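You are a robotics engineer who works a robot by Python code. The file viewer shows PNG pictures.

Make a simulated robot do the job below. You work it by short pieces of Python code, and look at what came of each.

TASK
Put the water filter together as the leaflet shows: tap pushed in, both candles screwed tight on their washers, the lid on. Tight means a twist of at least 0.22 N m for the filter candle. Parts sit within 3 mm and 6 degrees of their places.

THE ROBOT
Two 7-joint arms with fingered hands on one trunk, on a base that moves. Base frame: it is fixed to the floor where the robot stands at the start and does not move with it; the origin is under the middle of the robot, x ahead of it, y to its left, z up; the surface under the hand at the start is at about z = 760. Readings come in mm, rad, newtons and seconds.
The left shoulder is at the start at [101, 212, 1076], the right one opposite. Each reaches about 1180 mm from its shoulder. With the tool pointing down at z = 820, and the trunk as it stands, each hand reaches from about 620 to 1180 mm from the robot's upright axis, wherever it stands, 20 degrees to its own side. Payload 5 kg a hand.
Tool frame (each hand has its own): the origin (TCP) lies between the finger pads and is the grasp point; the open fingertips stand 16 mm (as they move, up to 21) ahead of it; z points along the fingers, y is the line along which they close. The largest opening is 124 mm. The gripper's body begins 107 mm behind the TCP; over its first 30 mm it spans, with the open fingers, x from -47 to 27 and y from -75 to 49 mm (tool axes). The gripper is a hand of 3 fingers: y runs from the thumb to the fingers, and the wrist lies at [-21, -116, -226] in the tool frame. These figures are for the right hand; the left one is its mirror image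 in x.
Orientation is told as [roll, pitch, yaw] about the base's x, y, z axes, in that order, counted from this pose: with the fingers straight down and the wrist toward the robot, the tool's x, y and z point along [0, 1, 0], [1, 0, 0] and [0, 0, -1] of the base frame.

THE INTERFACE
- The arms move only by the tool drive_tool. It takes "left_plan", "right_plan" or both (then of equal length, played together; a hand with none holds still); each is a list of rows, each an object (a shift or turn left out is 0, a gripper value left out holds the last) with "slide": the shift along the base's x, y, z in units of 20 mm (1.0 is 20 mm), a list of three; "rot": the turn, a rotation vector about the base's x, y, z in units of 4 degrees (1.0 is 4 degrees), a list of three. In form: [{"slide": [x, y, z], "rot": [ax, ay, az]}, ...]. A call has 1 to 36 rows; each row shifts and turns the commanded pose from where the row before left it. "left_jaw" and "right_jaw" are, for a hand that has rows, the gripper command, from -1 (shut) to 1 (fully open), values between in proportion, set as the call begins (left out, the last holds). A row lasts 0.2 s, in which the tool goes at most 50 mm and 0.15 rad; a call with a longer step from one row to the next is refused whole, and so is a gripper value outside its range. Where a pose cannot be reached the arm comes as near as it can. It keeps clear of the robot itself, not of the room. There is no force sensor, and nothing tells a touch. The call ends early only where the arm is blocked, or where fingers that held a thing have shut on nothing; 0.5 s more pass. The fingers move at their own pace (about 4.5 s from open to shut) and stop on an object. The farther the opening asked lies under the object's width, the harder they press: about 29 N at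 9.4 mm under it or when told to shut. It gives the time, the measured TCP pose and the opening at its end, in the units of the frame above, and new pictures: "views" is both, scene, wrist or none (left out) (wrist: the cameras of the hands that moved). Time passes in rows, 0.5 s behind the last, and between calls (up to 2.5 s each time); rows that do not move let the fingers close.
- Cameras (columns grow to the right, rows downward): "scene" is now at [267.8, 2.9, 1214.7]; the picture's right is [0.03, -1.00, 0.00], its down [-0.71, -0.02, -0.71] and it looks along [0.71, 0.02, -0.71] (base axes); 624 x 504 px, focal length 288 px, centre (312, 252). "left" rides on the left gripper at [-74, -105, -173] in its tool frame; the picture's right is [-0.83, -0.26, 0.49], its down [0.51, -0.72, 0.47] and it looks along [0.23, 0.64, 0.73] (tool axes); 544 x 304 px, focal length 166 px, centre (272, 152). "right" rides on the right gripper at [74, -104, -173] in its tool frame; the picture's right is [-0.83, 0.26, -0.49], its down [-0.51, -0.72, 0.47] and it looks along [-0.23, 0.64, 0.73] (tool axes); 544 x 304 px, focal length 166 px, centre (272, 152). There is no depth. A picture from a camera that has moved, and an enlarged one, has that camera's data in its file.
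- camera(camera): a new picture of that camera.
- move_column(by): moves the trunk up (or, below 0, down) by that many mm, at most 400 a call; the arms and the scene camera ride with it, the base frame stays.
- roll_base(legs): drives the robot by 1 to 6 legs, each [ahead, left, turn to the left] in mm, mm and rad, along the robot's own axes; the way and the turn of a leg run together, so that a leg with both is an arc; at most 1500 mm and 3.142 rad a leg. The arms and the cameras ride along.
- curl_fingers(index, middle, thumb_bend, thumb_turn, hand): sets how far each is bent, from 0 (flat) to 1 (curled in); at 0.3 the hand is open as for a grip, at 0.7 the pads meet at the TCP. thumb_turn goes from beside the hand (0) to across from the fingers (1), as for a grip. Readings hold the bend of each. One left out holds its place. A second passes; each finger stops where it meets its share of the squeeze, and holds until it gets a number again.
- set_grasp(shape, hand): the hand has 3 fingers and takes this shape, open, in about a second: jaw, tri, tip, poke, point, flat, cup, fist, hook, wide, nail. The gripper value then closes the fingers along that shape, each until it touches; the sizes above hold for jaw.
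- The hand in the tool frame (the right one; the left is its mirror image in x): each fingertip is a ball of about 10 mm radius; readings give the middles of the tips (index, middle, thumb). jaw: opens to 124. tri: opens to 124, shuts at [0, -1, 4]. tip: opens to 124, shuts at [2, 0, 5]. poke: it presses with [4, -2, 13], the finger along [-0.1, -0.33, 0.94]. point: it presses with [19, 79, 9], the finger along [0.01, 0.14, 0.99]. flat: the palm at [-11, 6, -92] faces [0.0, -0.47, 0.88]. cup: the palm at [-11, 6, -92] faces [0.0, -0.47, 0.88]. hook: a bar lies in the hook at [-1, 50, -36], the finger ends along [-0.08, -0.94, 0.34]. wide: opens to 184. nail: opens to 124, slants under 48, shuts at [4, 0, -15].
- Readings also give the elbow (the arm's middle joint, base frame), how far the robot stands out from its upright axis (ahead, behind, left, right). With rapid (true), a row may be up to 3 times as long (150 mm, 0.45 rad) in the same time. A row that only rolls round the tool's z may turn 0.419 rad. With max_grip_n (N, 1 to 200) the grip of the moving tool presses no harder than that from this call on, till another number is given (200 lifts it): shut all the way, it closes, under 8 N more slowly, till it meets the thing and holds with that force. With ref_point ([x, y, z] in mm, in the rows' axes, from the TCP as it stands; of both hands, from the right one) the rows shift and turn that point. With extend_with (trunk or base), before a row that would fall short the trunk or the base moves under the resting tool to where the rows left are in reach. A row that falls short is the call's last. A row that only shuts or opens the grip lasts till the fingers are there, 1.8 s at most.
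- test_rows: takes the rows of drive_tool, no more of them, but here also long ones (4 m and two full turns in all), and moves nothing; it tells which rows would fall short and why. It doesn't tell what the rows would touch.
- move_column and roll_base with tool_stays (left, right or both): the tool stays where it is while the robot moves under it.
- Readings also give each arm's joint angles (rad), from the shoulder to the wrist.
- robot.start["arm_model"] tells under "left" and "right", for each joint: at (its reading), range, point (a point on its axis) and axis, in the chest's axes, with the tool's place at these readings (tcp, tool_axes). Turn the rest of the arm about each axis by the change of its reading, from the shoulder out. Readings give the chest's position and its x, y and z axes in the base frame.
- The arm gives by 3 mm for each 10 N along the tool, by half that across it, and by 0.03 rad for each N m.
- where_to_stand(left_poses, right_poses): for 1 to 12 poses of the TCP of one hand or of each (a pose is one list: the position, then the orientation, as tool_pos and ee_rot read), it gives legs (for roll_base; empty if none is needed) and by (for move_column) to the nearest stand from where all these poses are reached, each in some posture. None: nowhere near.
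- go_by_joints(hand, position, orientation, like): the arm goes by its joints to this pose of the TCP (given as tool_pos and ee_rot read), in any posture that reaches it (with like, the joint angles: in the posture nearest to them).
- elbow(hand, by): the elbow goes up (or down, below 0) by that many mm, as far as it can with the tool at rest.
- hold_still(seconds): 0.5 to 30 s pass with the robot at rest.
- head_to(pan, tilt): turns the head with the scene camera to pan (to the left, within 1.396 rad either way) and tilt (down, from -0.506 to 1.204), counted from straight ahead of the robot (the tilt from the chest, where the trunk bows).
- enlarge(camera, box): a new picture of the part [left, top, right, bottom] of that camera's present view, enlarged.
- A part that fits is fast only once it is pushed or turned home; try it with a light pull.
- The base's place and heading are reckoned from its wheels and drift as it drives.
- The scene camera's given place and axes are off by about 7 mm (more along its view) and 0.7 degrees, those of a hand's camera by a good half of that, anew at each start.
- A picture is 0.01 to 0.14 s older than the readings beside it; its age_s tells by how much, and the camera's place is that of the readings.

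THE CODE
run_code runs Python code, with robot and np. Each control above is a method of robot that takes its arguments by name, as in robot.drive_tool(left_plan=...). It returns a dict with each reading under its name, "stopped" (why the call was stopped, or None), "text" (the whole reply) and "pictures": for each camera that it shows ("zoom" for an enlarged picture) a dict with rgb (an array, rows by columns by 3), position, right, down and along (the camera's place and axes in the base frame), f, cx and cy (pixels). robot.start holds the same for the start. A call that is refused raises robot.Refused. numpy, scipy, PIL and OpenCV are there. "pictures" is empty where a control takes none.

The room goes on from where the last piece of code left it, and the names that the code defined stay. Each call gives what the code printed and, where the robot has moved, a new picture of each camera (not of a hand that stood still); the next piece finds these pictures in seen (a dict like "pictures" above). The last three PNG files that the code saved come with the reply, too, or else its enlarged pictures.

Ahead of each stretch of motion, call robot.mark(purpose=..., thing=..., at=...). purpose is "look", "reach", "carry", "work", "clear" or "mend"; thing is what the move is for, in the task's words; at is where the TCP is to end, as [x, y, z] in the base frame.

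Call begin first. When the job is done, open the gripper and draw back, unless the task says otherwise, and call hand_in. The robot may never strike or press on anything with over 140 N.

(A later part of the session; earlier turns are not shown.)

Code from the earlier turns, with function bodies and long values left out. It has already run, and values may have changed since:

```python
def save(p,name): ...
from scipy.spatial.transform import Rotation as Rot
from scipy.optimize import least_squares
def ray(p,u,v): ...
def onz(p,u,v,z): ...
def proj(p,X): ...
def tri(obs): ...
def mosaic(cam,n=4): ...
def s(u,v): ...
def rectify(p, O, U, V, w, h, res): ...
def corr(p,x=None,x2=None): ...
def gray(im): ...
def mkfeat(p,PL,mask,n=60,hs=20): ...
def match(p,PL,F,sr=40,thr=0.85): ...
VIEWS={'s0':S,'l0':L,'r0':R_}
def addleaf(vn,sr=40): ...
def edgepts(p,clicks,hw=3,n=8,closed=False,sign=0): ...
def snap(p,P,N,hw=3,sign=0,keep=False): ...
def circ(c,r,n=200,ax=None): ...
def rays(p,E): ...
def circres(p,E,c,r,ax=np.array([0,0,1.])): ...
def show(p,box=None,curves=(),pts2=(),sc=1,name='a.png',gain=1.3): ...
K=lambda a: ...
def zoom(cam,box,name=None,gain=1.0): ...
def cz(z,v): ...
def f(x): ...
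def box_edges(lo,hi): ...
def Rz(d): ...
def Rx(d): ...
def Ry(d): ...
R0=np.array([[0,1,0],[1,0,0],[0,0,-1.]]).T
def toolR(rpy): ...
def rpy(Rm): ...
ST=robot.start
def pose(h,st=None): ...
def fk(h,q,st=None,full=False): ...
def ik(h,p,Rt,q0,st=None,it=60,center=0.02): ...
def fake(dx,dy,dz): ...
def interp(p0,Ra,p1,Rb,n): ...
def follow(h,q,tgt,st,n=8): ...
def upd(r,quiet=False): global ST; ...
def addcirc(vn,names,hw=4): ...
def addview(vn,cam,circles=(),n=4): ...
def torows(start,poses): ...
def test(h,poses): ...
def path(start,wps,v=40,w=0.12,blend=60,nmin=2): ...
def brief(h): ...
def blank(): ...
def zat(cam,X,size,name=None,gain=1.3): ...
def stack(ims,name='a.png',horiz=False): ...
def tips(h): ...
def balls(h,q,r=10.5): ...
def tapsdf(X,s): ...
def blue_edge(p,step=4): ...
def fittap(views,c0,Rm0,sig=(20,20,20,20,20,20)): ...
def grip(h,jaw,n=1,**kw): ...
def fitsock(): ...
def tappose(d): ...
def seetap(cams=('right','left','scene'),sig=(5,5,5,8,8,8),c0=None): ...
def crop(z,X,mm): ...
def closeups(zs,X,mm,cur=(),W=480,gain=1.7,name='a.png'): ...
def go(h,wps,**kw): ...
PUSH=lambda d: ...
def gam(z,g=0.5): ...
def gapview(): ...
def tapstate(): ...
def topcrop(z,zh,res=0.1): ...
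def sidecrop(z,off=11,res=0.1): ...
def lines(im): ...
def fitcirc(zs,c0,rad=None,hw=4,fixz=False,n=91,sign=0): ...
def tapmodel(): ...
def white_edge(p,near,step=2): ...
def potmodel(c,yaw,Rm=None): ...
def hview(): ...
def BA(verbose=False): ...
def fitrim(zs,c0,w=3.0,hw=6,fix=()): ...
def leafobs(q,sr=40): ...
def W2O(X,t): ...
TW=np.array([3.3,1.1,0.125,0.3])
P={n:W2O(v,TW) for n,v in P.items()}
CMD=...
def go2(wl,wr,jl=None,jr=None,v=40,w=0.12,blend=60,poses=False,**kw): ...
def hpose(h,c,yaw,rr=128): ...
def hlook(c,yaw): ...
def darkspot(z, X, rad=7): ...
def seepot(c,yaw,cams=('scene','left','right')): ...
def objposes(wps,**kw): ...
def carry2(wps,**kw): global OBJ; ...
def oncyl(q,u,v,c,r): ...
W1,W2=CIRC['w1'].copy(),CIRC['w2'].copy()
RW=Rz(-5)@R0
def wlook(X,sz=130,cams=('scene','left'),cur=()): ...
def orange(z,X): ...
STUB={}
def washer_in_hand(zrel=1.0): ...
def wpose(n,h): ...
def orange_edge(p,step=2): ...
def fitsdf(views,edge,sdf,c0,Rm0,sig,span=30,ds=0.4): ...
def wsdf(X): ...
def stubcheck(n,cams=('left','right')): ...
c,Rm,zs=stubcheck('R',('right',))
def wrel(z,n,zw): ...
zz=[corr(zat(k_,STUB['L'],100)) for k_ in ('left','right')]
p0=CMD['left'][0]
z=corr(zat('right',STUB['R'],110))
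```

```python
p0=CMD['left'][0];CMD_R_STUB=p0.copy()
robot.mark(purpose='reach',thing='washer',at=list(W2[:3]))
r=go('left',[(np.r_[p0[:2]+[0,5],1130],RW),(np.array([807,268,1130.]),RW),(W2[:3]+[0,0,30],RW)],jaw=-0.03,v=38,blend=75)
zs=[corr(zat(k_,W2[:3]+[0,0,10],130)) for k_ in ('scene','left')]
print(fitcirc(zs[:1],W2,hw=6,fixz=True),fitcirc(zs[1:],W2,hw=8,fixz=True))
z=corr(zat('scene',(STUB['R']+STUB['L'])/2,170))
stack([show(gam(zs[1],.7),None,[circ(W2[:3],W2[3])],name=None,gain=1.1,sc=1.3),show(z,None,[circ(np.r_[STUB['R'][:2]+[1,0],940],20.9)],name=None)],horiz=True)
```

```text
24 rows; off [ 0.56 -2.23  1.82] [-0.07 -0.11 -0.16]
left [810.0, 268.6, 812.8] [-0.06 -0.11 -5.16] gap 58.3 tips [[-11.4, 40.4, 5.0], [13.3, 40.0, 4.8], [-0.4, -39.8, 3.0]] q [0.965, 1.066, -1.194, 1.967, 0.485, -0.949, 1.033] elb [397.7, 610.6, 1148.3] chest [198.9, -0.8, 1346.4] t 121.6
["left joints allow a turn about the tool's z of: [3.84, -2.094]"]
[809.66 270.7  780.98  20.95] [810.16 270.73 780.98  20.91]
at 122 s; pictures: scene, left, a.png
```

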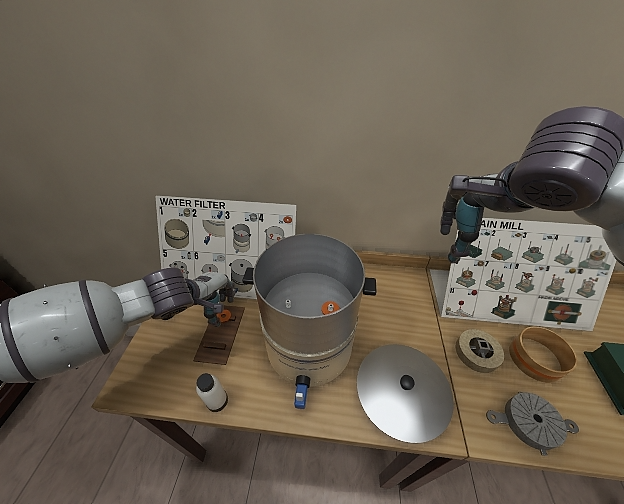

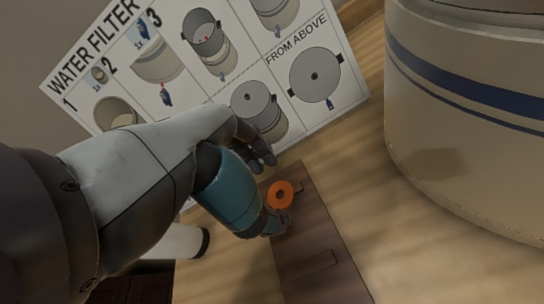

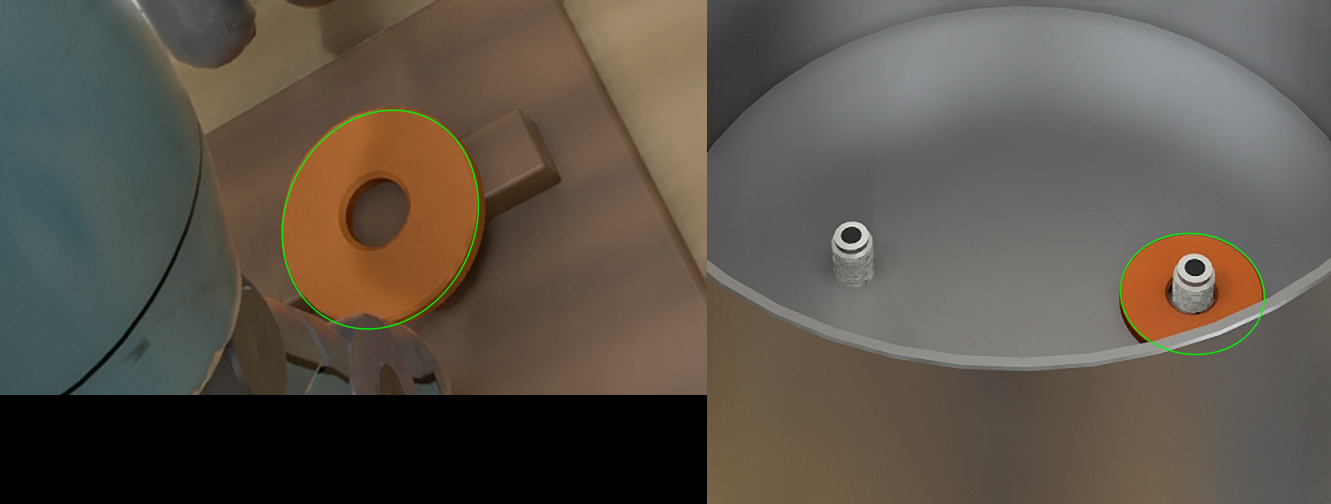

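```python
STUB={n:onz(z,*darkspot(z,STUB[n]),952.5) for n in STUB};print(STUB)
pw=np.array([809.9,271.6,781.3])
r=go('left',[(pw,RW)],v=12)
zl_=corr(zat('left',W2[:3],130));c=fitcirc([zl_],W2,rad=1,hw=10,fixz=True);print(c)
if abs(ST['left_tool_pos'][2]-pw[2])<3.5 and np.linalg.norm(c[:2]-pw[:2])<3 and orange(zl_,W2[:3]+[0,-14,0]):
    r=grip('left',-1,n=2,max_grip_n=8)
zs=wlook(W2[:3],cur=[circ(W2[:3],W2[3])])
c,Rm=fitsdf(zs,orange_edge,wsdf,W2[:3],np.eye(3),np.array([3,3,.3,2,2,1.]));print(c,RW.T@(c-pw))
```

```text
{'L': array([744.04,  66.83, 952.5 ]), 'R': array([735.79, -32.88, 952.5 ])}
5 rows; off [ 0.8 -0.7  0.8] [-0.07 -0.17 -0.16]
left [810.7, 270.9, 782.1] [-0.06 -0.17 -5.16] gap 58.3 tips [[-11.4, 40.4, 5.0], [13.3, 40.0, 4.8], [-0.4, -39.8, 3.0]] q [0.951, 1.045, -1.22, 1.916, 0.445, -0.904, 1.051] elb [402.2, 606.6, 1137.0] chest [199.8, -2.3, 1346.3] t 122.9
["left joints allow a turn about the tool's z of: [3.665, -2.094]"]
[811.3  270.22 780.98  20.92]
left [810.8, 270.8, 782.1] [-0.06 -0.17 -5.16] gap 35.2 tips [[-12.6, 26.3, 5.1], [12.1, 26.2, 4.6], [-0.8, -27.8, 3.1]] q [0.951, 1.045, -1.22, 1.918, 0.445, -0.904, 1.052] elb [402.2, 606.6, 1137.0] chest [199.9, -2.3, 1346.3] t 124.8
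["left joints allow a turn about the tool's z of: [3.665, -2.094]"]
inliers 0.14 tilt [9.35 0.67]
[812.26 265.36 781.3 ] [-6.02  2.89 -0.  ]
at 125 s; pictures: scene, left, a.png
```

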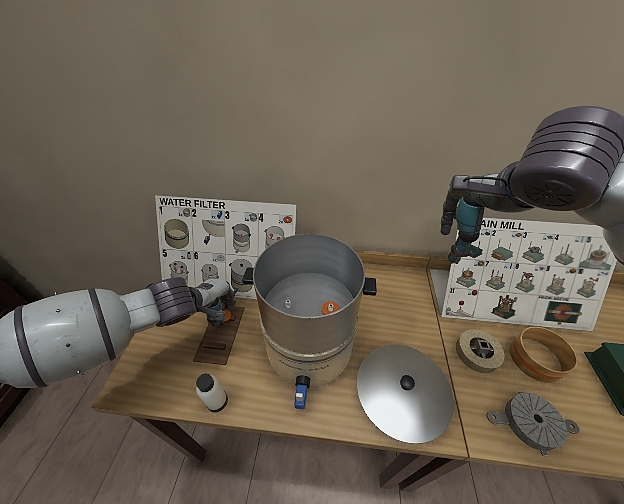

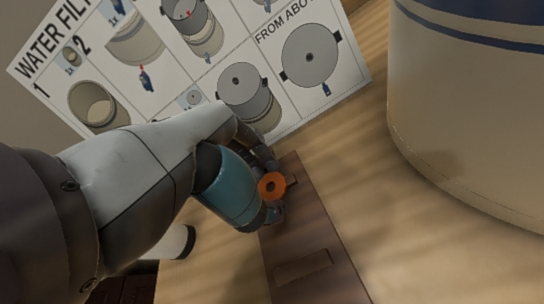

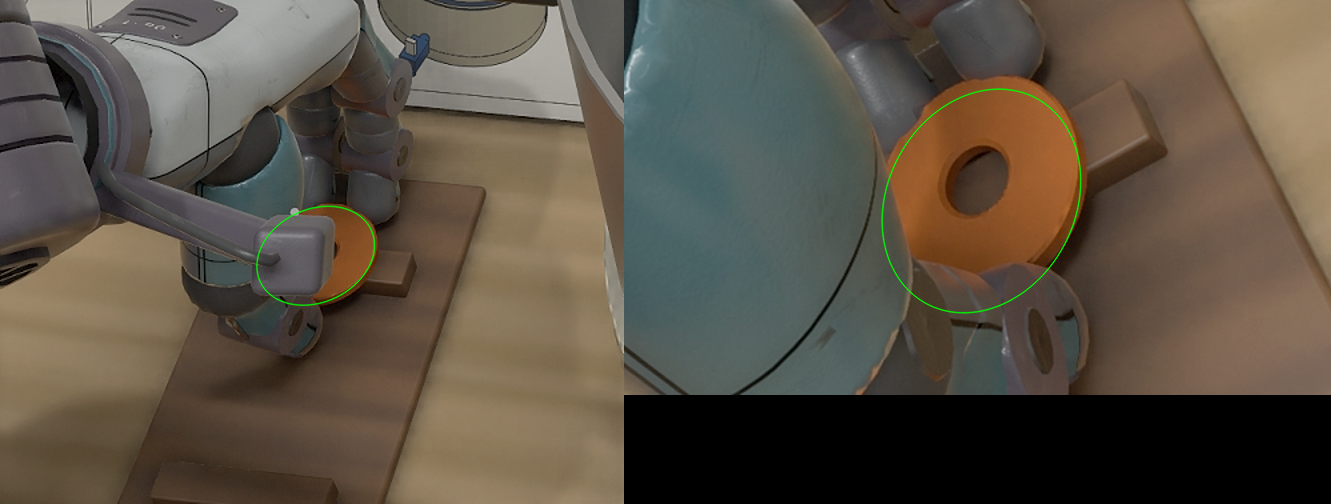

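```python
WH=np.array([1,0.8,1.2]);RW2=Rz(-9)@R0
pt=STUB['L']+[-0.4,-1.2,16]
robot.mark(purpose='carry',thing='washer',at=list(pt-[0,0,18]))
r=go('left',[(pw+[0,0,40],RW),(np.array([803,258,1130.]),RW),(np.r_[pt[:2]-[0,6],1130],RW2),(pt,RW2)],v=34,blend=60)
c,Rm,zs=stubcheck('L',('left','right','scene'))
```

```text
24 rows; off [ 3.56  0.57 -0.2 ] [-0.17  0.03  0.12]
left [747.2, 66.2, 968.3] [-0.17  0.   -8.88] gap 34.6 tips [[-13.0, 26.1, 5.0], [12.2, 24.7, 4.9], [-0.5, -29.6, 2.7]] q [1.225, 0.806, -1.269, 2.272, 0.55, -1.48, 1.21] elb [519.6, 533.5, 1145.2] chest [198.7, -0.8, 1347.5] t 130.0
["left joints allow a turn about the tool's z of: [4.189, -1.571]"]
inliers 0.42 tilt [ 0.65 -0.52]
washer [746.65  65.85 965.35] - stub [ 2.61 -0.98 12.85] in hand [-0.42 -0.49  2.95] vs cmd [ 3.01  0.22 -3.15]
at 130 s; pictures: scene, left, a.png
```

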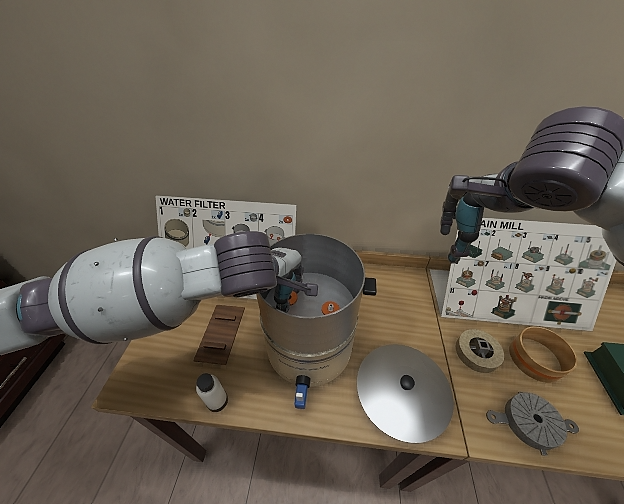

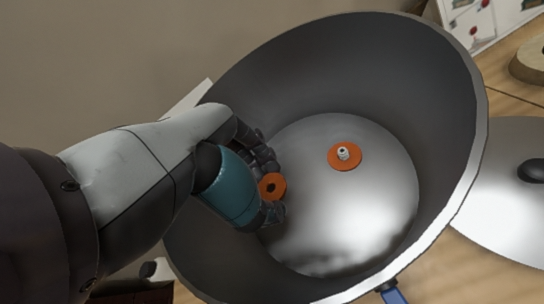

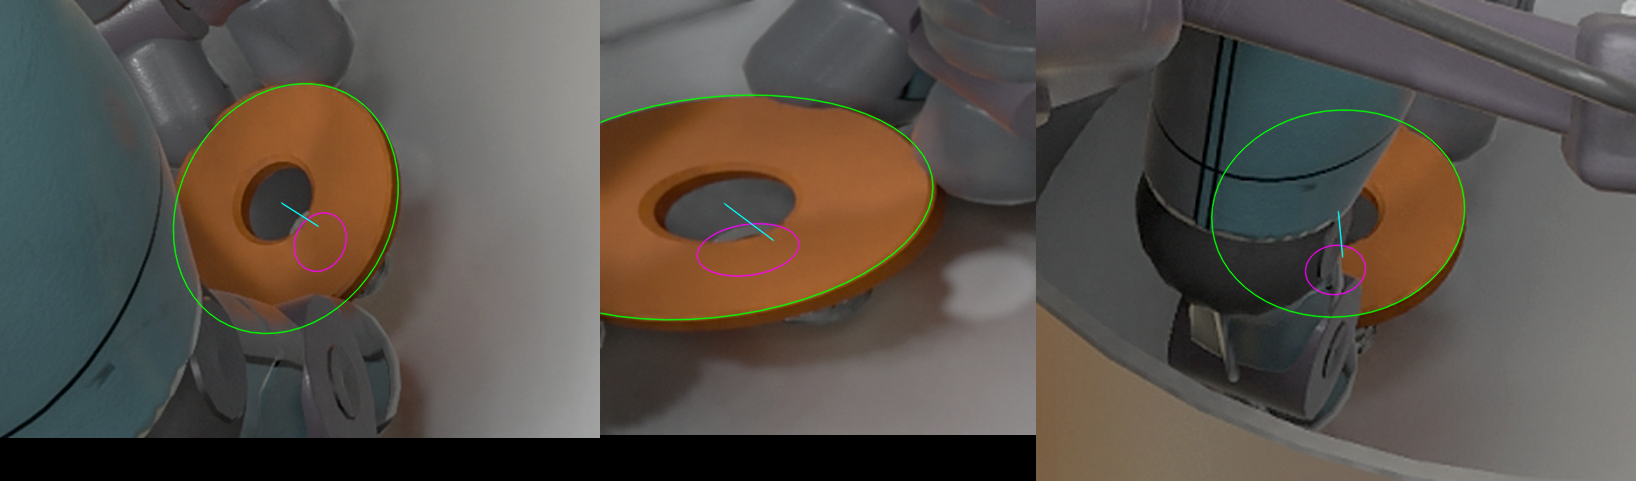

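```python
WH=np.array([0,0,2.2])
p0=CMD['left'][0]
r=go('left',[(p0+[-2.0,0.8,-8],RW2)],v=5)
c,Rm,zs=stubcheck('L',('left','right','scene'))
for z in zs[:2]: wrel(z,'L',c[2])
```

```text
4 rows; off [ 1.16 -1.13 -0.4 ] [-0.28  0.04  0.  ]
left [742.8, 65.3, 960.1] [-0.29  0.   -9.  ] gap 33.4 tips [[-13.0, 26.1, 5.0], [12.2, 24.7, 4.9], [0.2, -28.9, 4.2]] q [1.211, 0.808, -1.274, 2.274, 0.531, -1.473, 1.215] elb [516.0, 531.4, 1143.6] chest [198.8, -1.0, 1347.4] t 131.1
["left joints allow a turn about the tool's z of: [4.189, -1.571]"]
inliers 0.46 tilt [0.58 0.53]
washer [743.01  65.45 957.56] - stub [-1.03 -1.38  5.06] in hand [0.19 0.19 2.54] vs cmd [ 1.37 -0.98 -2.94]
inliers 0.6 tilt [0.86 0.06]
left washer [743.28  65.57 957.56] stub [array([744.84,  66.95, 952.  ]), array([743.58,  66.32, 954.  ])]
inliers 0.54 tilt [0.85 0.55]
right washer [742.74  65.38 957.56] stub [array([744.25,  67.09, 952.  ]), array([743.82,  65.72, 954.  ])]
at 131 s; pictures: scene, left, a.png
```

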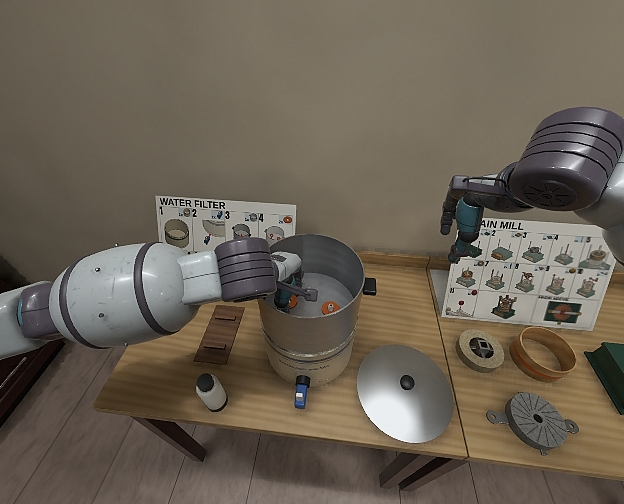

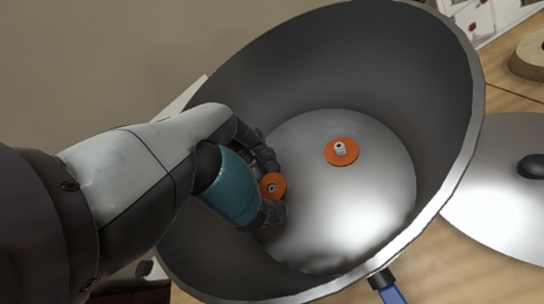

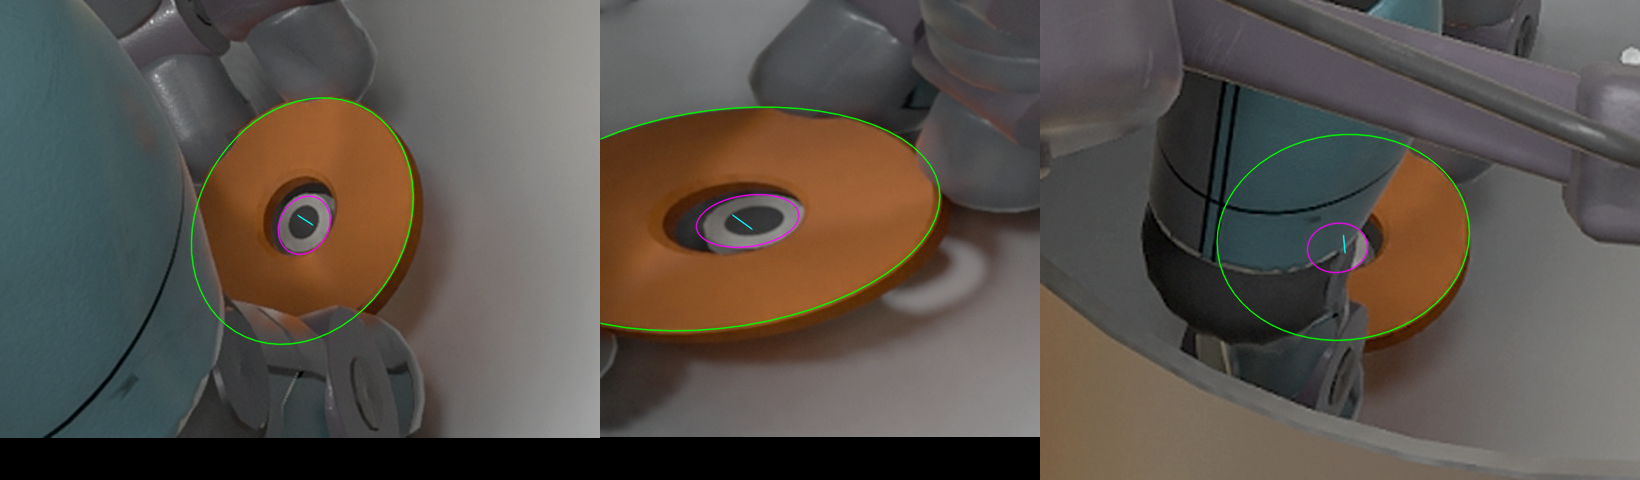

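```python
p0=CMD['left'][0]
r=go('left',[(p0+[0.9,1.0,-2],RW2),(p0+[0.9,1.0,-9.5],RW2)],v=3,blend=1)
zs=[corr(zat(k_,STUB['L'],110)) for k_ in ('left','right')];closeups([gam(z,.7) for z in zs],STUB['L'],70,W=500,gain=1.1)
```

```text
6 rows; off [ 0.56  0.27 -0.8 ] [-0.28  0.04  0.12]
left [743.1, 67.7, 950.2] [-0.29  0.   -8.88] gap 33.3 tips [[-13.0, 26.1, 5.0], [12.2, 24.7, 4.9], [0.2, -28.9, 4.2]] q [1.196, 0.812, -1.279, 2.267, 0.515, -1.457, 1.213] elb [512.4, 531.4, 1139.0] chest [198.8, -1.1, 1347.4] t 132.6
["left joints allow a turn about the tool's z of: [4.189, -1.571]"]
at 133 s; pictures: scene, left, a.png
```

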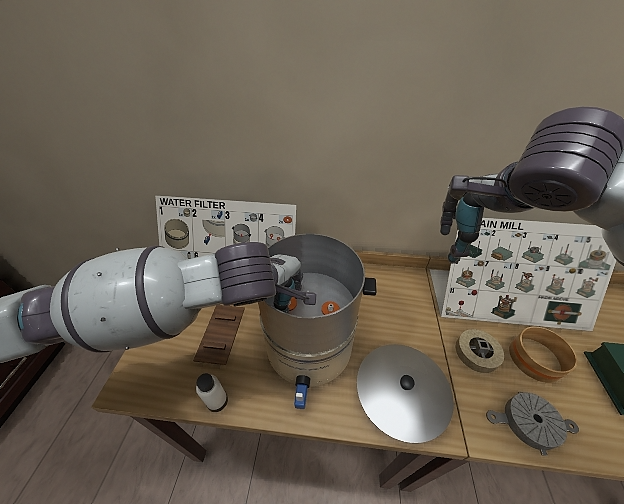

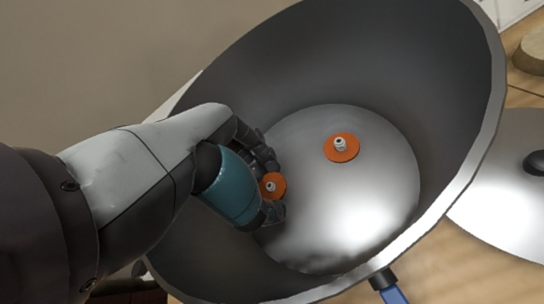

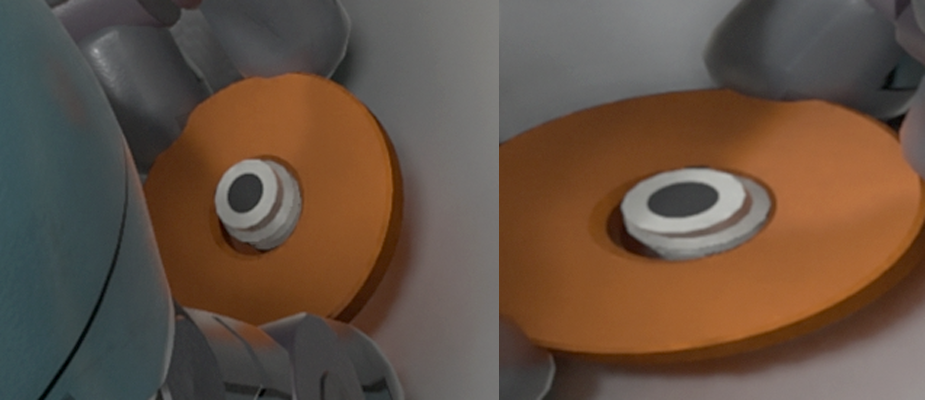

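```python
robot.mark(purpose='clear',thing='washer',at=list(CMD['left'][0]+[0,0,170]))
r=grip('left',-0.15)
zw=corr(zat('left',STUB['L'],110))
CAN={}
def oldview(v):
    q=corr(VIEWS[v]);q['position']=W2O(q['position'],TW)
    for a in ('right','down','along'): q[a]=Rz(TW[2])@q[a]
    return q
ims=[]
def canmodel(c,Rm=np.eye(3)):
    return [circ(c+Rm@[0,0,-h_],r_,50,Rm[:,2]) for h_,r_ in ((0,17),(22,17.5),(30,25),(108,26),(122,26))]
for n,key in (('c1','c1top'),('c2','c2top')):
    z=corr(zat('scene',P[key]-[0,0,55],190));vs=[z,oldview('s0'),oldview('l0'),oldview('s1'),oldview('l1')]
    c=fitcirc(vs,np.r_[P[key][:2],883.5,17.5],hw=6);print(n,c);CAN[n]=c[:3]
    for q in vs[:2]:
        b=crop(q,c[:3]-[0,0,55],190);ims.append(show(gam(q,.7),b,canmodel(c[:3]),sc=400/(b[2]-b[0]),name=None,gain=1.1))
stack(ims+[show(zw,(100,0,450,304),name=None)],horiz=True)
```

```text
left [743.0, 67.8, 950.3] [-0.29 -0.11 -8.88] gap 51.4 tips [[-12.0, 36.0, 5.1], [11.6, 36.5, 5.4], [-0.2, -36.7, 4.0]] q [1.196, 0.812, -1.279, 2.267, 0.515, -1.457, 1.213] elb [512.4, 531.4, 1139.0] chest [198.7, -1.0, 1347.4] t 134.0
["left joints allow a turn about the tool's z of: [4.189, -1.571]"]
c1 [584.44 234.03 883.85  16.07]
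c2 [825.83 448.96 883.91  16.06]
at 134 s; pictures: scene, left, a.png
```

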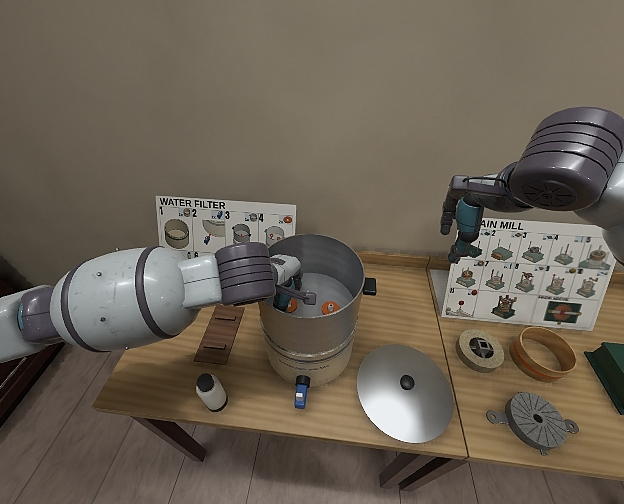

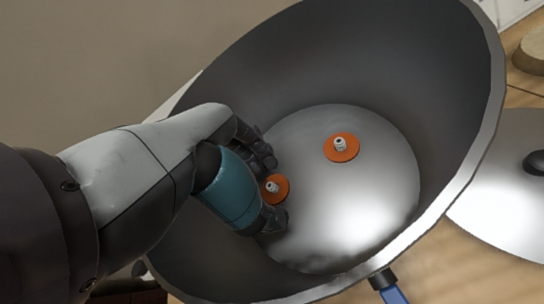

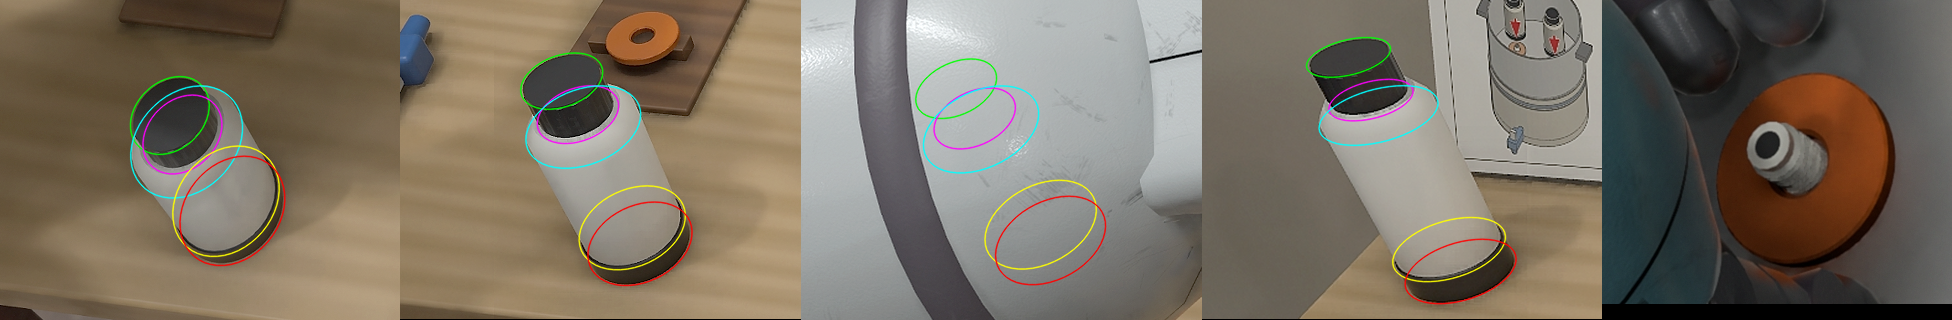

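```python
def Y(d): return Rz(d)@R0
p0=CMD['left'][0]
pc1=CAN['c1']+[0,0,-6.5];ps=np.r_[STUB['R'][:2],1060]
for gy in (-50,):
  for sy in (70,):
    wps=[(np.r_[p0[:2],1130],RW2),(np.array([640,270,1130.]),Y(gy)),(pc1+[0,0,60],Y(gy)),(pc1,Y(gy)),(pc1+[0,0,50],Y(gy)),(np.array([650,260,1215.]),Y(gy+20)),(np.r_[ps[:2],1225],Y(sy)),(ps,Y(sy))]+[(ps,Y(sy-a)) for a in range(20,330,20)]
    test('left',wps)
    q=ST['left_joint angles']
    for t in wps:
        q,e1,e2=follow('left',q,t,ST,4);print(t[0],round(np.degrees(rpy(t[1])[2])),q,round(e1,1),fk('left',q,ST,True)[2][[3,5]].ravel().round())
```

```text
left hand would fall short: row 6, 8, 9, 10, 11, 12, 13 (row 6: joint 4 at its end (1 is at the shoulder); short by 210.0 mm and 0.244 rad; another posture of the arm reaches the last pose; with extend_with the robot looks for a place from which the rows are in reach)
left fingertips at the last pose, as now bent (base frame): [[735.0, 4.0, 1056.0], [712.0, -4.0, 1056.0], [748.0, -68.0, 1057.0]]
[ 742.54   67.43 1130.  ] -9 [ 1.46  0.79 -1.11  2.34  0.87 -1.68  1.2 ] 0.0 [ 563.  523. 1222.  632.  107. 1356.]
[ 640.  270. 1130.] -50 [ 1.29  1.54 -0.98  2.41  1.59 -0.97  0.  ] 0.0 [ 271.  688. 1336.  582.  372. 1356.]
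[584.44 234.03 937.35] -50 [ 0.99  1.48 -1.25  2.46  0.96 -0.68  0.25] 0.0 [ 283.  683. 1292.  526.  336. 1163.]
[584.44 234.03 877.35] -50 [ 0.91  1.42 -1.3   2.38  0.81 -0.61  0.29] 0.0 [ 294.  678. 1264.  526.  336. 1103.]
[584.44 234.03 927.35] -50 [ 0.97  1.47 -1.25  2.45  0.93 -0.67  0.26] 0.0 [ 285.  683. 1287.  526.  336. 1153.]
[ 650.  260. 1215.] -30 [ 1.41  1.46 -0.83  2.46  1.48 -1.23  0.51] 0.0 [ 306.  682. 1331.  560.  336. 1441.]
[ 735.79  -32.88 1225.  ] 70 [ 2.24  0.27 -1.75  1.93  1.71 -2.    2.8 ] 0.0 [ 655.  303. 1521.  676. -134. 1451.]
[ 735.79  -32.88 1060.  ] 70 [ 2.09  0.22 -1.95  1.95  1.54 -1.81  2.91] 0.0 [ 682.  277. 1449.  676. -134. 1286.]
[ 735.79  -32.88 1060.  ] 50 [ 2.14  0.25 -1.99  2.06  1.36 -1.71  2.65] 0.0 [ 675.  295. 1467.  645. -108. 1286.]
[ 735.79  -32.88 1060.  ] 30 [ 2.16  0.32 -2.01  2.16  1.18 -1.58  2.39] 0.0 [ 666.  327. 1473.  625.  -72. 1286.]
[ 735.79  -32.88 1060.  ] 10 [ 2.16  0.41 -2.03  2.23  1.01 -1.43  2.1 ] 0.0 [ 654.  370. 1469.  618.  -32. 1286.]
[ 735.79  -32.88 1060.  ] -10 [ 2.14  0.52 -2.03  2.26  0.9  -1.22  1.78] 0.0 [ 637.  417. 1457.  625.    8. 1286.]
[ 735.79  -32.88 1060.  ] -30 [ 2.13  0.61 -2.03  2.25  0.89 -0.98  1.4 ] 0.0 [ 619.  456. 1446.  646.   43. 1286.]
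[ 735.79  -32.88 1060.  ] -50 [ 2.15  0.66 -2.06  2.2   1.05 -0.72  0.94] 0.0 [ 605.  476. 1447.  678.   69. 1286.]
[ 735.79  -32.88 1060.  ] -70 [ 2.17  0.66 -2.1   2.11  1.46 -0.54  0.28] 0.0 [ 602.  476. 1455.  716.   83. 1286.]
[ 735.79  -32.88 1060.  ] -90 [ 2.04  0.68 -1.95  2.01  1.88 -0.67 -0.42] 0.0 [ 609.  482. 1410.  757.   83. 1286.]
[ 735.79  -32.88 1060.  ] -110 [ 1.91  0.65 -1.79  1.9   2.07 -0.92 -0.88] 0.0 [ 623.  469. 1365.  795.   69. 1286.]
[ 735.79  -32.88 1060.  ] -130 [ 1.84  0.58 -1.7   1.79  2.15 -1.17 -1.22] 0.0 [ 640.  441. 1339.  826.   42. 1286.]
[ 735.79  -32.88 1060.  ] -150 [ 1.81  0.5  -1.65  1.7   2.18 -1.4  -1.49] 0.0 [ 658.  405. 1325.  847.    7. 1286.]
[ 735.79  -32.88 1060.  ] -170 [ 1.79  0.42 -1.63  1.64  2.16 -1.61 -1.75] 0.0 [ 672.  369. 1320.  853.  -34. 1286.]
[ 735.79  -32.88 1060.  ] 170 [ 1.8   0.35 -1.65  1.61  2.12 -1.78 -2.01] 0.0 [ 682.  336. 1324.  846.  -74. 1286.]
[ 735.79  -32.88 1060.  ] 150 [ 1.83  0.29 -1.68  1.62  2.04 -1.9  -2.27] 0.0 [ 689.  309. 1336.  825. -109. 1286.]
[ 735.79  -32.88 1060.  ] 130 [ 1.88  0.25 -1.74  1.67  1.94 -1.96 -2.55] 0.0 [ 692.  290. 1355.  794. -135. 1286.]
[ 735.79  -32.88 1060.  ] 110 [ 1.93  0.22 -1.8   1.74  1.81 -1.97 -2.84] 0.0 [ 693.  280. 1379.  755. -149. 1286.]
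at 134 s; pictures: scene
```

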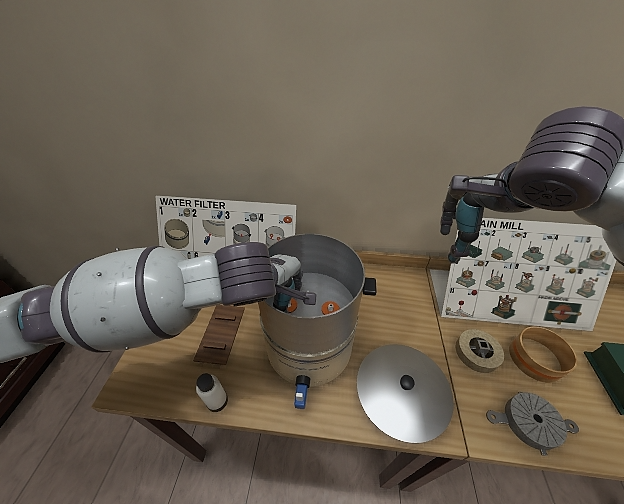

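```python
gy=-50
for sy in (30,45,60):
    wps=[(np.r_[p0[:2],1130],RW2),(np.array([660,280,1120.]),Y(gy)),(pc1+[0,0,50],Y(gy)),(pc1,Y(gy)),(pc1+[0,0,30],Y(gy)),(np.array([690,270,1215.]),Y(gy+20)),(np.r_[ps[:2],1215],Y(sy)),(ps,Y(sy))]+[(ps,Y(sy-a)) for a in range(20,330,20)]
    print(sy);test('left',wps)
blank()
```

```text
30
left hand would fall short: row 23, 24 (row 23: joint 6, 7 at its end (1 is at the shoulder); short by 1.0 mm and 0.122 rad; the last pose is in reach with the trunk moved by -50.0 mm; with extend_with the robot looks for a place from which the rows are in reach)
left fingertips at the last pose, as now bent (base frame): [[759.0, -4.0, 1056.0], [737.0, 4.0, 1056.0], [723.0, -68.0, 1057.0]]
45
left hand would fall short: row 24 (row 24: joint 6, 7 at its end (1 is at the shoulder); short by 1.0 mm and 0.209 rad; another posture of the arm reaches the last pose; with extend_with the robot looks for a place from which the rows are in reach)
left fingertips at the last pose, as now bent (base frame): [[751.0, 1.0, 1056.0], [727.0, 3.0, 1056.0], [732.0, -70.0, 1057.0]]
60
left hand would fall short: row 8, 9 (row 8: the arm would meet the other arm; short by 63.0 mm and 0.0 rad; another posture of the arm reaches the last pose; with extend_with the robot looks for a place from which the rows are in reach)
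left fingertips at the last pose, as now bent (base frame): [[741.0, 4.0, 1056.0], [718.0, 0.0, 1056.0], [742.0, -70.0, 1057.0]]
at 134 s; pictures: scene, a.png
```

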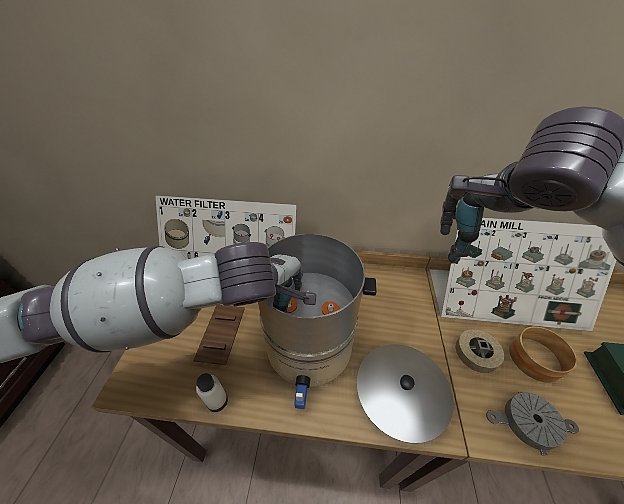

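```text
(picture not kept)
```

```python
robot.mark(purpose='reach',thing='filter candle',at=list(pc1))
r=go2([(np.r_[p0[:2]-[0,5],1135],RW2),(np.array([660,280,1120.]),Y(gy)),(pc1+[0,0,70],Y(gy)),(pc1+[0,0,32],Y(gy))],[(np.array([735,-320,1130.]),Y(35))],jl=-0.05,v=38,blend=70)
zs=[corr(zat(k_,CAN['c1'],140)) for k_ in ('scene','left')]
print([fitcirc([z],np.r_[CAN['c1'],16.1],rad=1,hw=8,fixz=True) for z in zs])
closeups([gam(z,.6) for z in zs],CAN['c1'],110,[circ(CAN['c1'],16.1)],W=500,gain=1.1)
```

```text
20 rows; off [ 2.06  0.57 -0.05] [ 0.08 -0.01  0.27]
left [586.5, 234.6, 909.3] [  0.06   0.06 -49.73] gap 57.6 tips [[-12.0, 39.2, 5.9], [11.9, 39.7, 5.2], [-0.4, -40.0, 4.1]] q [0.946, 1.45, -1.258, 2.424, 0.892, -0.651, 0.271] elb [290.3, 681.4, 1279.5] chest [197.4, -1.5, 1347.3] t 138.5
20 rows; off [0.8 0.  0.4] [ 0.46 -0.17 -0.22]
right [735.8, -320.0, 1130.4] [ 0.29 -0.4  34.78] gap 55.6 tips [[0.5, 37.0, 5.2], [-13.7, -5.3, -57.0], [0.3, -39.0, 4.2]] q [1.278, 1.419, -0.942, 2.215, 1.447, -1.035, 0.182] elb [311.1, -682.4, 1305.6] chest [197.4, -1.5, 1347.3] t 138.5
["left joints allow a turn about the tool's z of: [4.014, -0.349]", "right joints allow a turn about the tool's z of: [2.443, -3.316]"]
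[array([584.6 , 233.82, 883.85,  16.1 ]), array([585.1 , 233.88, 883.85,  16.1 ])]
at 138 s; pictures: scene, right, left, a.png
```

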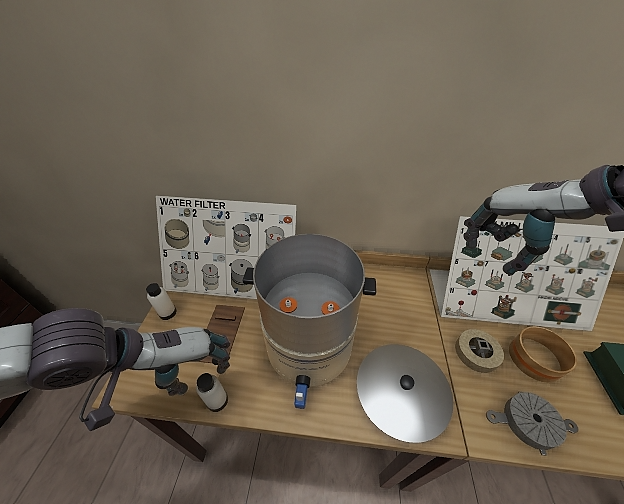

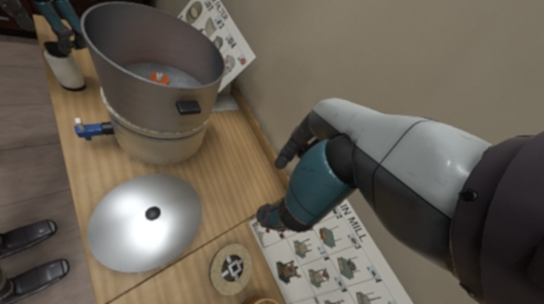

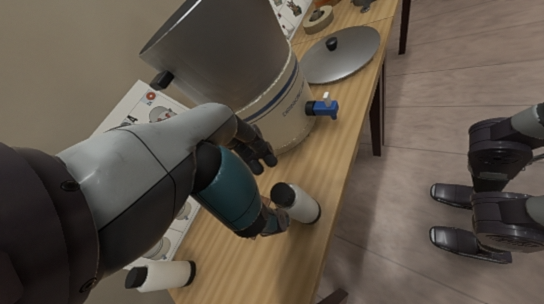

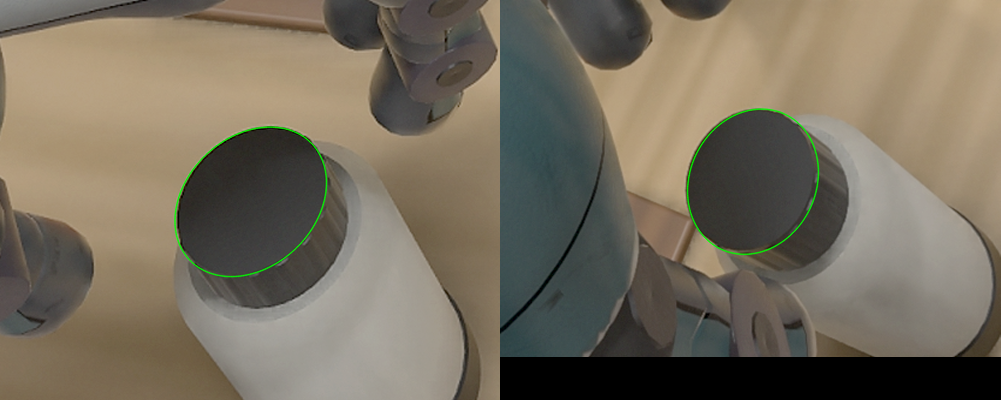

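```python
CMD['left']=(CMD['left'][0]+[1.2,-0.3,0.2],CMD['left'][1])
z=corr(zat('scene',(STUB['R']+STUB['L'])/2,170));STUB={n:onz(z,*darkspot(z,STUB[n]),952.5) for n in STUB};print(STUB)
pc1=np.array([584.7,233.8,877.3])
r=go('left',[(pc1,Y(gy))],v=12)
zl_=corr(zat('left',CAN['c1'],130));c=fitcirc([zl_],np.r_[CAN['c1'],16.1],rad=1,hw=10,fixz=True);print(c)
def dark(z,X):
    u,v=proj(z,X);return z['rgb'][int(v)-2:int(v)+3,int(u)-2:int(u)+3].mean()
print(dark(zl_,CAN['c1']))
if abs(ST['left_tool_pos'][2]-pc1[2])<3 and np.linalg.norm(c[:2]-pc1[:2])<3 and dark(zl_,CAN['c1'])<70:
    r=grip('left',-1,n=2,max_grip_n=18)
zs=wlook(CAN['c1']-[0,0,30],190,cur=[circ(CAN['c1'],16.1),circ(CAN['c1']-[0,0,122.5],25.3)])
```

```text
{'L': array([743.98,  66.86, 952.5 ]), 'R': array([735.75, -32.88, 952.5 ])}
5 rows; off [-0.7 -0.2  0.6] [ 0.08 -0.01  0.27]
left [584.0, 233.6, 877.9] [  0.06   0.06 -49.73] gap 57.6 tips [[-12.0, 39.2, 5.9], [11.9, 39.7, 5.2], [-0.4, -40.0, 4.1]] q [0.897, 1.419, -1.279, 2.384, 0.813, -0.616, 0.293] elb [291.8, 675.4, 1263.4] chest [197.7, -1.4, 1347.2] t 139.8
["left joints allow a turn about the tool's z of: [4.014, -0.524]"]
[585.21 233.36 883.85  16.1 ]
18.586666666666666
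left [584.3, 233.5, 878.1] [  0.06  -0.06 -49.9 ] gap 25.5 tips [[-13.3, 18.3, 4.1], [11.6, 22.5, 5.2], [0.2, -24.9, 2.0]] q [0.895, 1.421, -1.279, 2.384, 0.81, -0.611, 0.295] elb [291.7, 679.6, 1264.6] chest [197.7, -1.5, 1347.2] t 142.0
["left joints allow a turn about the tool's z of: [4.014, -0.524]"]
at 142 s; pictures: scene, left, a.png
```

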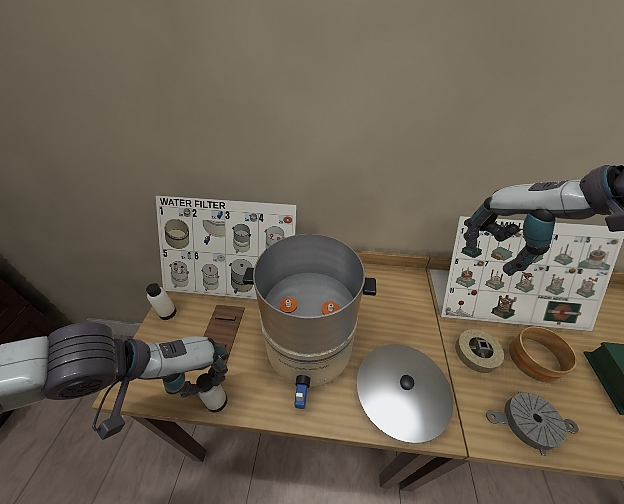

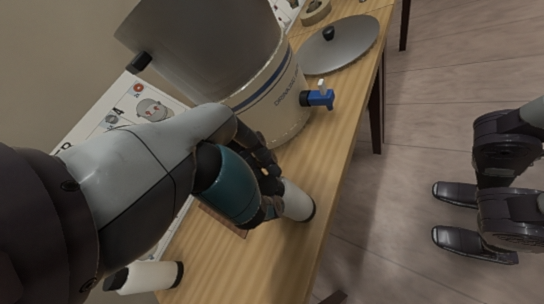

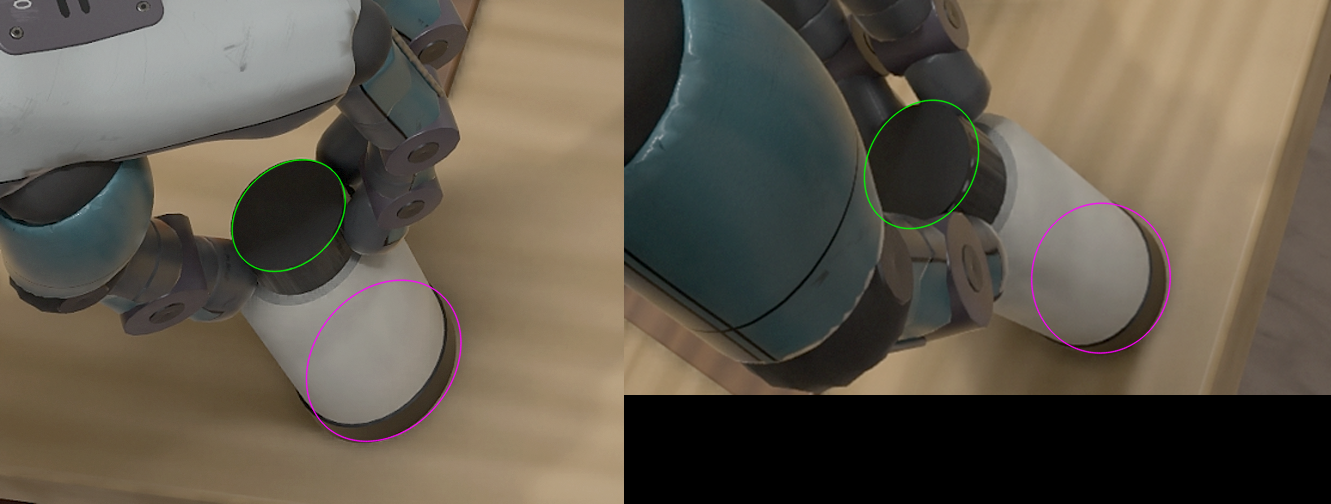

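```python
CD=np.array([16.1,23.8,110.5,25.0,122.3])  # knob r, body r, base top h, base r, height
def canpts(q,c,a,D):
    # a: unit axis (up). returns 3D points and tangents on visible edges
    o=q['position']-c;w=o-a*(o@a);d=np.linalg.norm(w);e1=w/d;e2=np.cross(a,e1);Pn=[];Tn=[]
    for t in np.linspace(0,2*np.pi,36,endpoint=False):
        Pn.append(c+D[0]*(np.cos(t)*e1+np.sin(t)*e2));Tn.append(-np.sin(t)*e1+np.cos(t)*e2)
    al=np.arccos(min(D[1]/d,1))
    for s_ in (-1,1):
        for h_ in np.linspace(36,98,16): Pn.append(c-a*h_+D[1]*(np.cos(al)*e1+s_*np.sin(al)*e2));Tn.append(a)
    for h_,r_ in ((D[2],D[1]),(D[4],D[3])):
        for t in np.linspace(-al,al,26)*0.8:
            Pn.append(c-a*h_+r_*(np.cos(t)*e1+np.sin(t)*e2));Tn.append(-np.sin(t)*e1+np.cos(t)*e2)
    return np.array(Pn),np.array(Tn)
def hidden(q,X):
    # behind the pot's wall?
    o=q['position'];t=(1067-o[2])/(X[:,2]-o[2]);Q=o+(X-o)*t[:,None]
    return (X[:,2]<1067)&(np.linalg.norm(X[:,:2]-[739.5,17],axis=1)<112)&(np.linalg.norm(Q[:,:2]-[739.5,17],axis=1)>107)
def fitcan(zs,c0,a0=np.array([0,0,1.]),sig=(3,3,2,3,3),dims=False,hws=(14,7,3)):
    global CD
    x=np.zeros(10 if dims else 5);sg=np.r_[sig,[2]*5][:len(x)]
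    def un(x): return c0+x[:3],Rot.from_rotvec(np.radians([x[3],x[4],0])).apply(a0),CD+(x[5:] if dims else 0)
    for hw in hws:
        M=[]
        for q in zs:
            c,a,D=un(x);X,T=canpts(q,c,a,D);uv=proj(q,X);t=proj(q,X+.1*T)-uv;N=np.stack([t[:,1],-t[:,0]],1);N/=np.linalg.norm(N,axis=1)[:,None]
            ax_=proj(q,c+np.outer((X-c)@a,a));N*=np.sign(((uv-ax_)*N).sum(1))[:,None]
            H,W=q['rgb'].shape[:2];E=np.zeros_like(uv);ok=np.zeros(len(uv),bool)
            for sl_,s_ in ((slice(0,36),1),(slice(36,68),0),(slice(68,94),-1),(slice(94,120),1)):
                E[sl_],ok[sl_]=snap(q,uv[sl_],N[sl_],hw,s_,keep=True)
            ok&=(uv[:,0]>hw)&(uv[:,0]<W-hw)&(uv[:,1]>hw)&(uv[:,1]<H-hw)&~hidden(q,X);q['E']=E[ok];M.append((q,E,N,ok))
        def f(x):
            r=np.concatenate([((proj(q,canpts(q,*un(x))[0])-E)*N).sum(1)[ok] for q,E,N,ok in M]);s_=hw/4
            return np.r_[np.sign(r)*s_*np.sqrt(np.log1p((r/s_)**2))/2,x/sg]
        x=least_squares(f,x).x
    c,a,D=un(x)
    if dims: CD=D;print('dims',CD)
    return c,a
def canmodel(c,a): return [circ(c,CD[0],50,a),circ(c-a*CD[2],CD[1],50,a),circ(c-a*CD[4],CD[3],50,a)]
c,a=fitcan(zs,CAN['c1'],sig=(2,2,.05,.05,.05),dims=True,hws=(6,3));print(c,a)
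p0,Rt=CMD['left'];CH=(Rt.T@(c-p0),Rt.T@a);print(CH)
SY=60
pt=np.r_[STUB['R'][:2],952.5+20+CD[4]]-Y(SY)@CH[0]
robot.mark(purpose='carry',thing='filter candle',at=list(pt-[0,0,28]))
r=go('left',[(pc1+[0,0,40],Y(gy)),(np.array([690,270,1225.]),Y(gy+20)),(np.r_[pt[:2],1225],Y(SY)),(pt,Y(SY))],v=34,w=0.13,blend=50)
def seecan(n,cams=('scene','left','right'),**kw):
    p0,Rt=pose('left');c,a=p0+Rt@CH[0],Rt@CH[1]
    zs=[corr(zat(k_,c-a*60,200 if k_!='scene' else 170)) for k_ in cams]
    c,a=fitcan(zs,c,a,**kw);b=c-a*CD[4]
    print('top',c,'tilt deg',np.degrees(a[:2]),'bottom - stub',b-STUB[n],'top - stub',c[:2]-STUB[n][:2],'in hand',Rt.T@(c-p0))
    stack([show(gam(z,.7),(120,0,500,504) if z['cam']=='scene' else (70,0,470,304),canmodel(c,a)+[circ(np.r_[STUB[n][:2],940],20.9)],sc=(1.1 if z['cam']=='scene' else 1.7),name=None,gain=1.1) for z in zs],horiz=True)
    return c,a,zs
c,a,zs=seecan('R')
```

```text
dims [ 15.8   23.85 109.07  24.78 122.92]
[584.64 235.3  883.85] [-0. -0.  1.]
(array([ 0.92, -1.18, -6.55]), array([-0.,  0., -1.]))
29 rows; off [-3.04  0.72 -0.78] [ 0.11  0.07 -0.07]
left [734.1, -31.6, 1088.1] [ 0.11 -0.06 59.93] gap 24.1 tips [[-12.1, 19.6, 3.9], [13.0, 20.7, 3.2], [0.6, -22.2, 2.9]] q [2.224, 0.215, -2.012, 2.021, 1.538, -1.703, 2.768] elb [666.8, 275.0, 1505.2] chest [198.7, -1.1, 1346.4] t 148.3
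["left joints allow a turn about the tool's z of: [2.094, -0.349]"]
top [ 730.86  -29.06 1095.47] tilt deg [-1.64  1.46] bottom - stub [-1.38  0.68 20.13] top - stub [-4.89  3.82] in hand [ 4.09  0.58 -7.36]
at 148 s; pictures: scene, left, a.png
```

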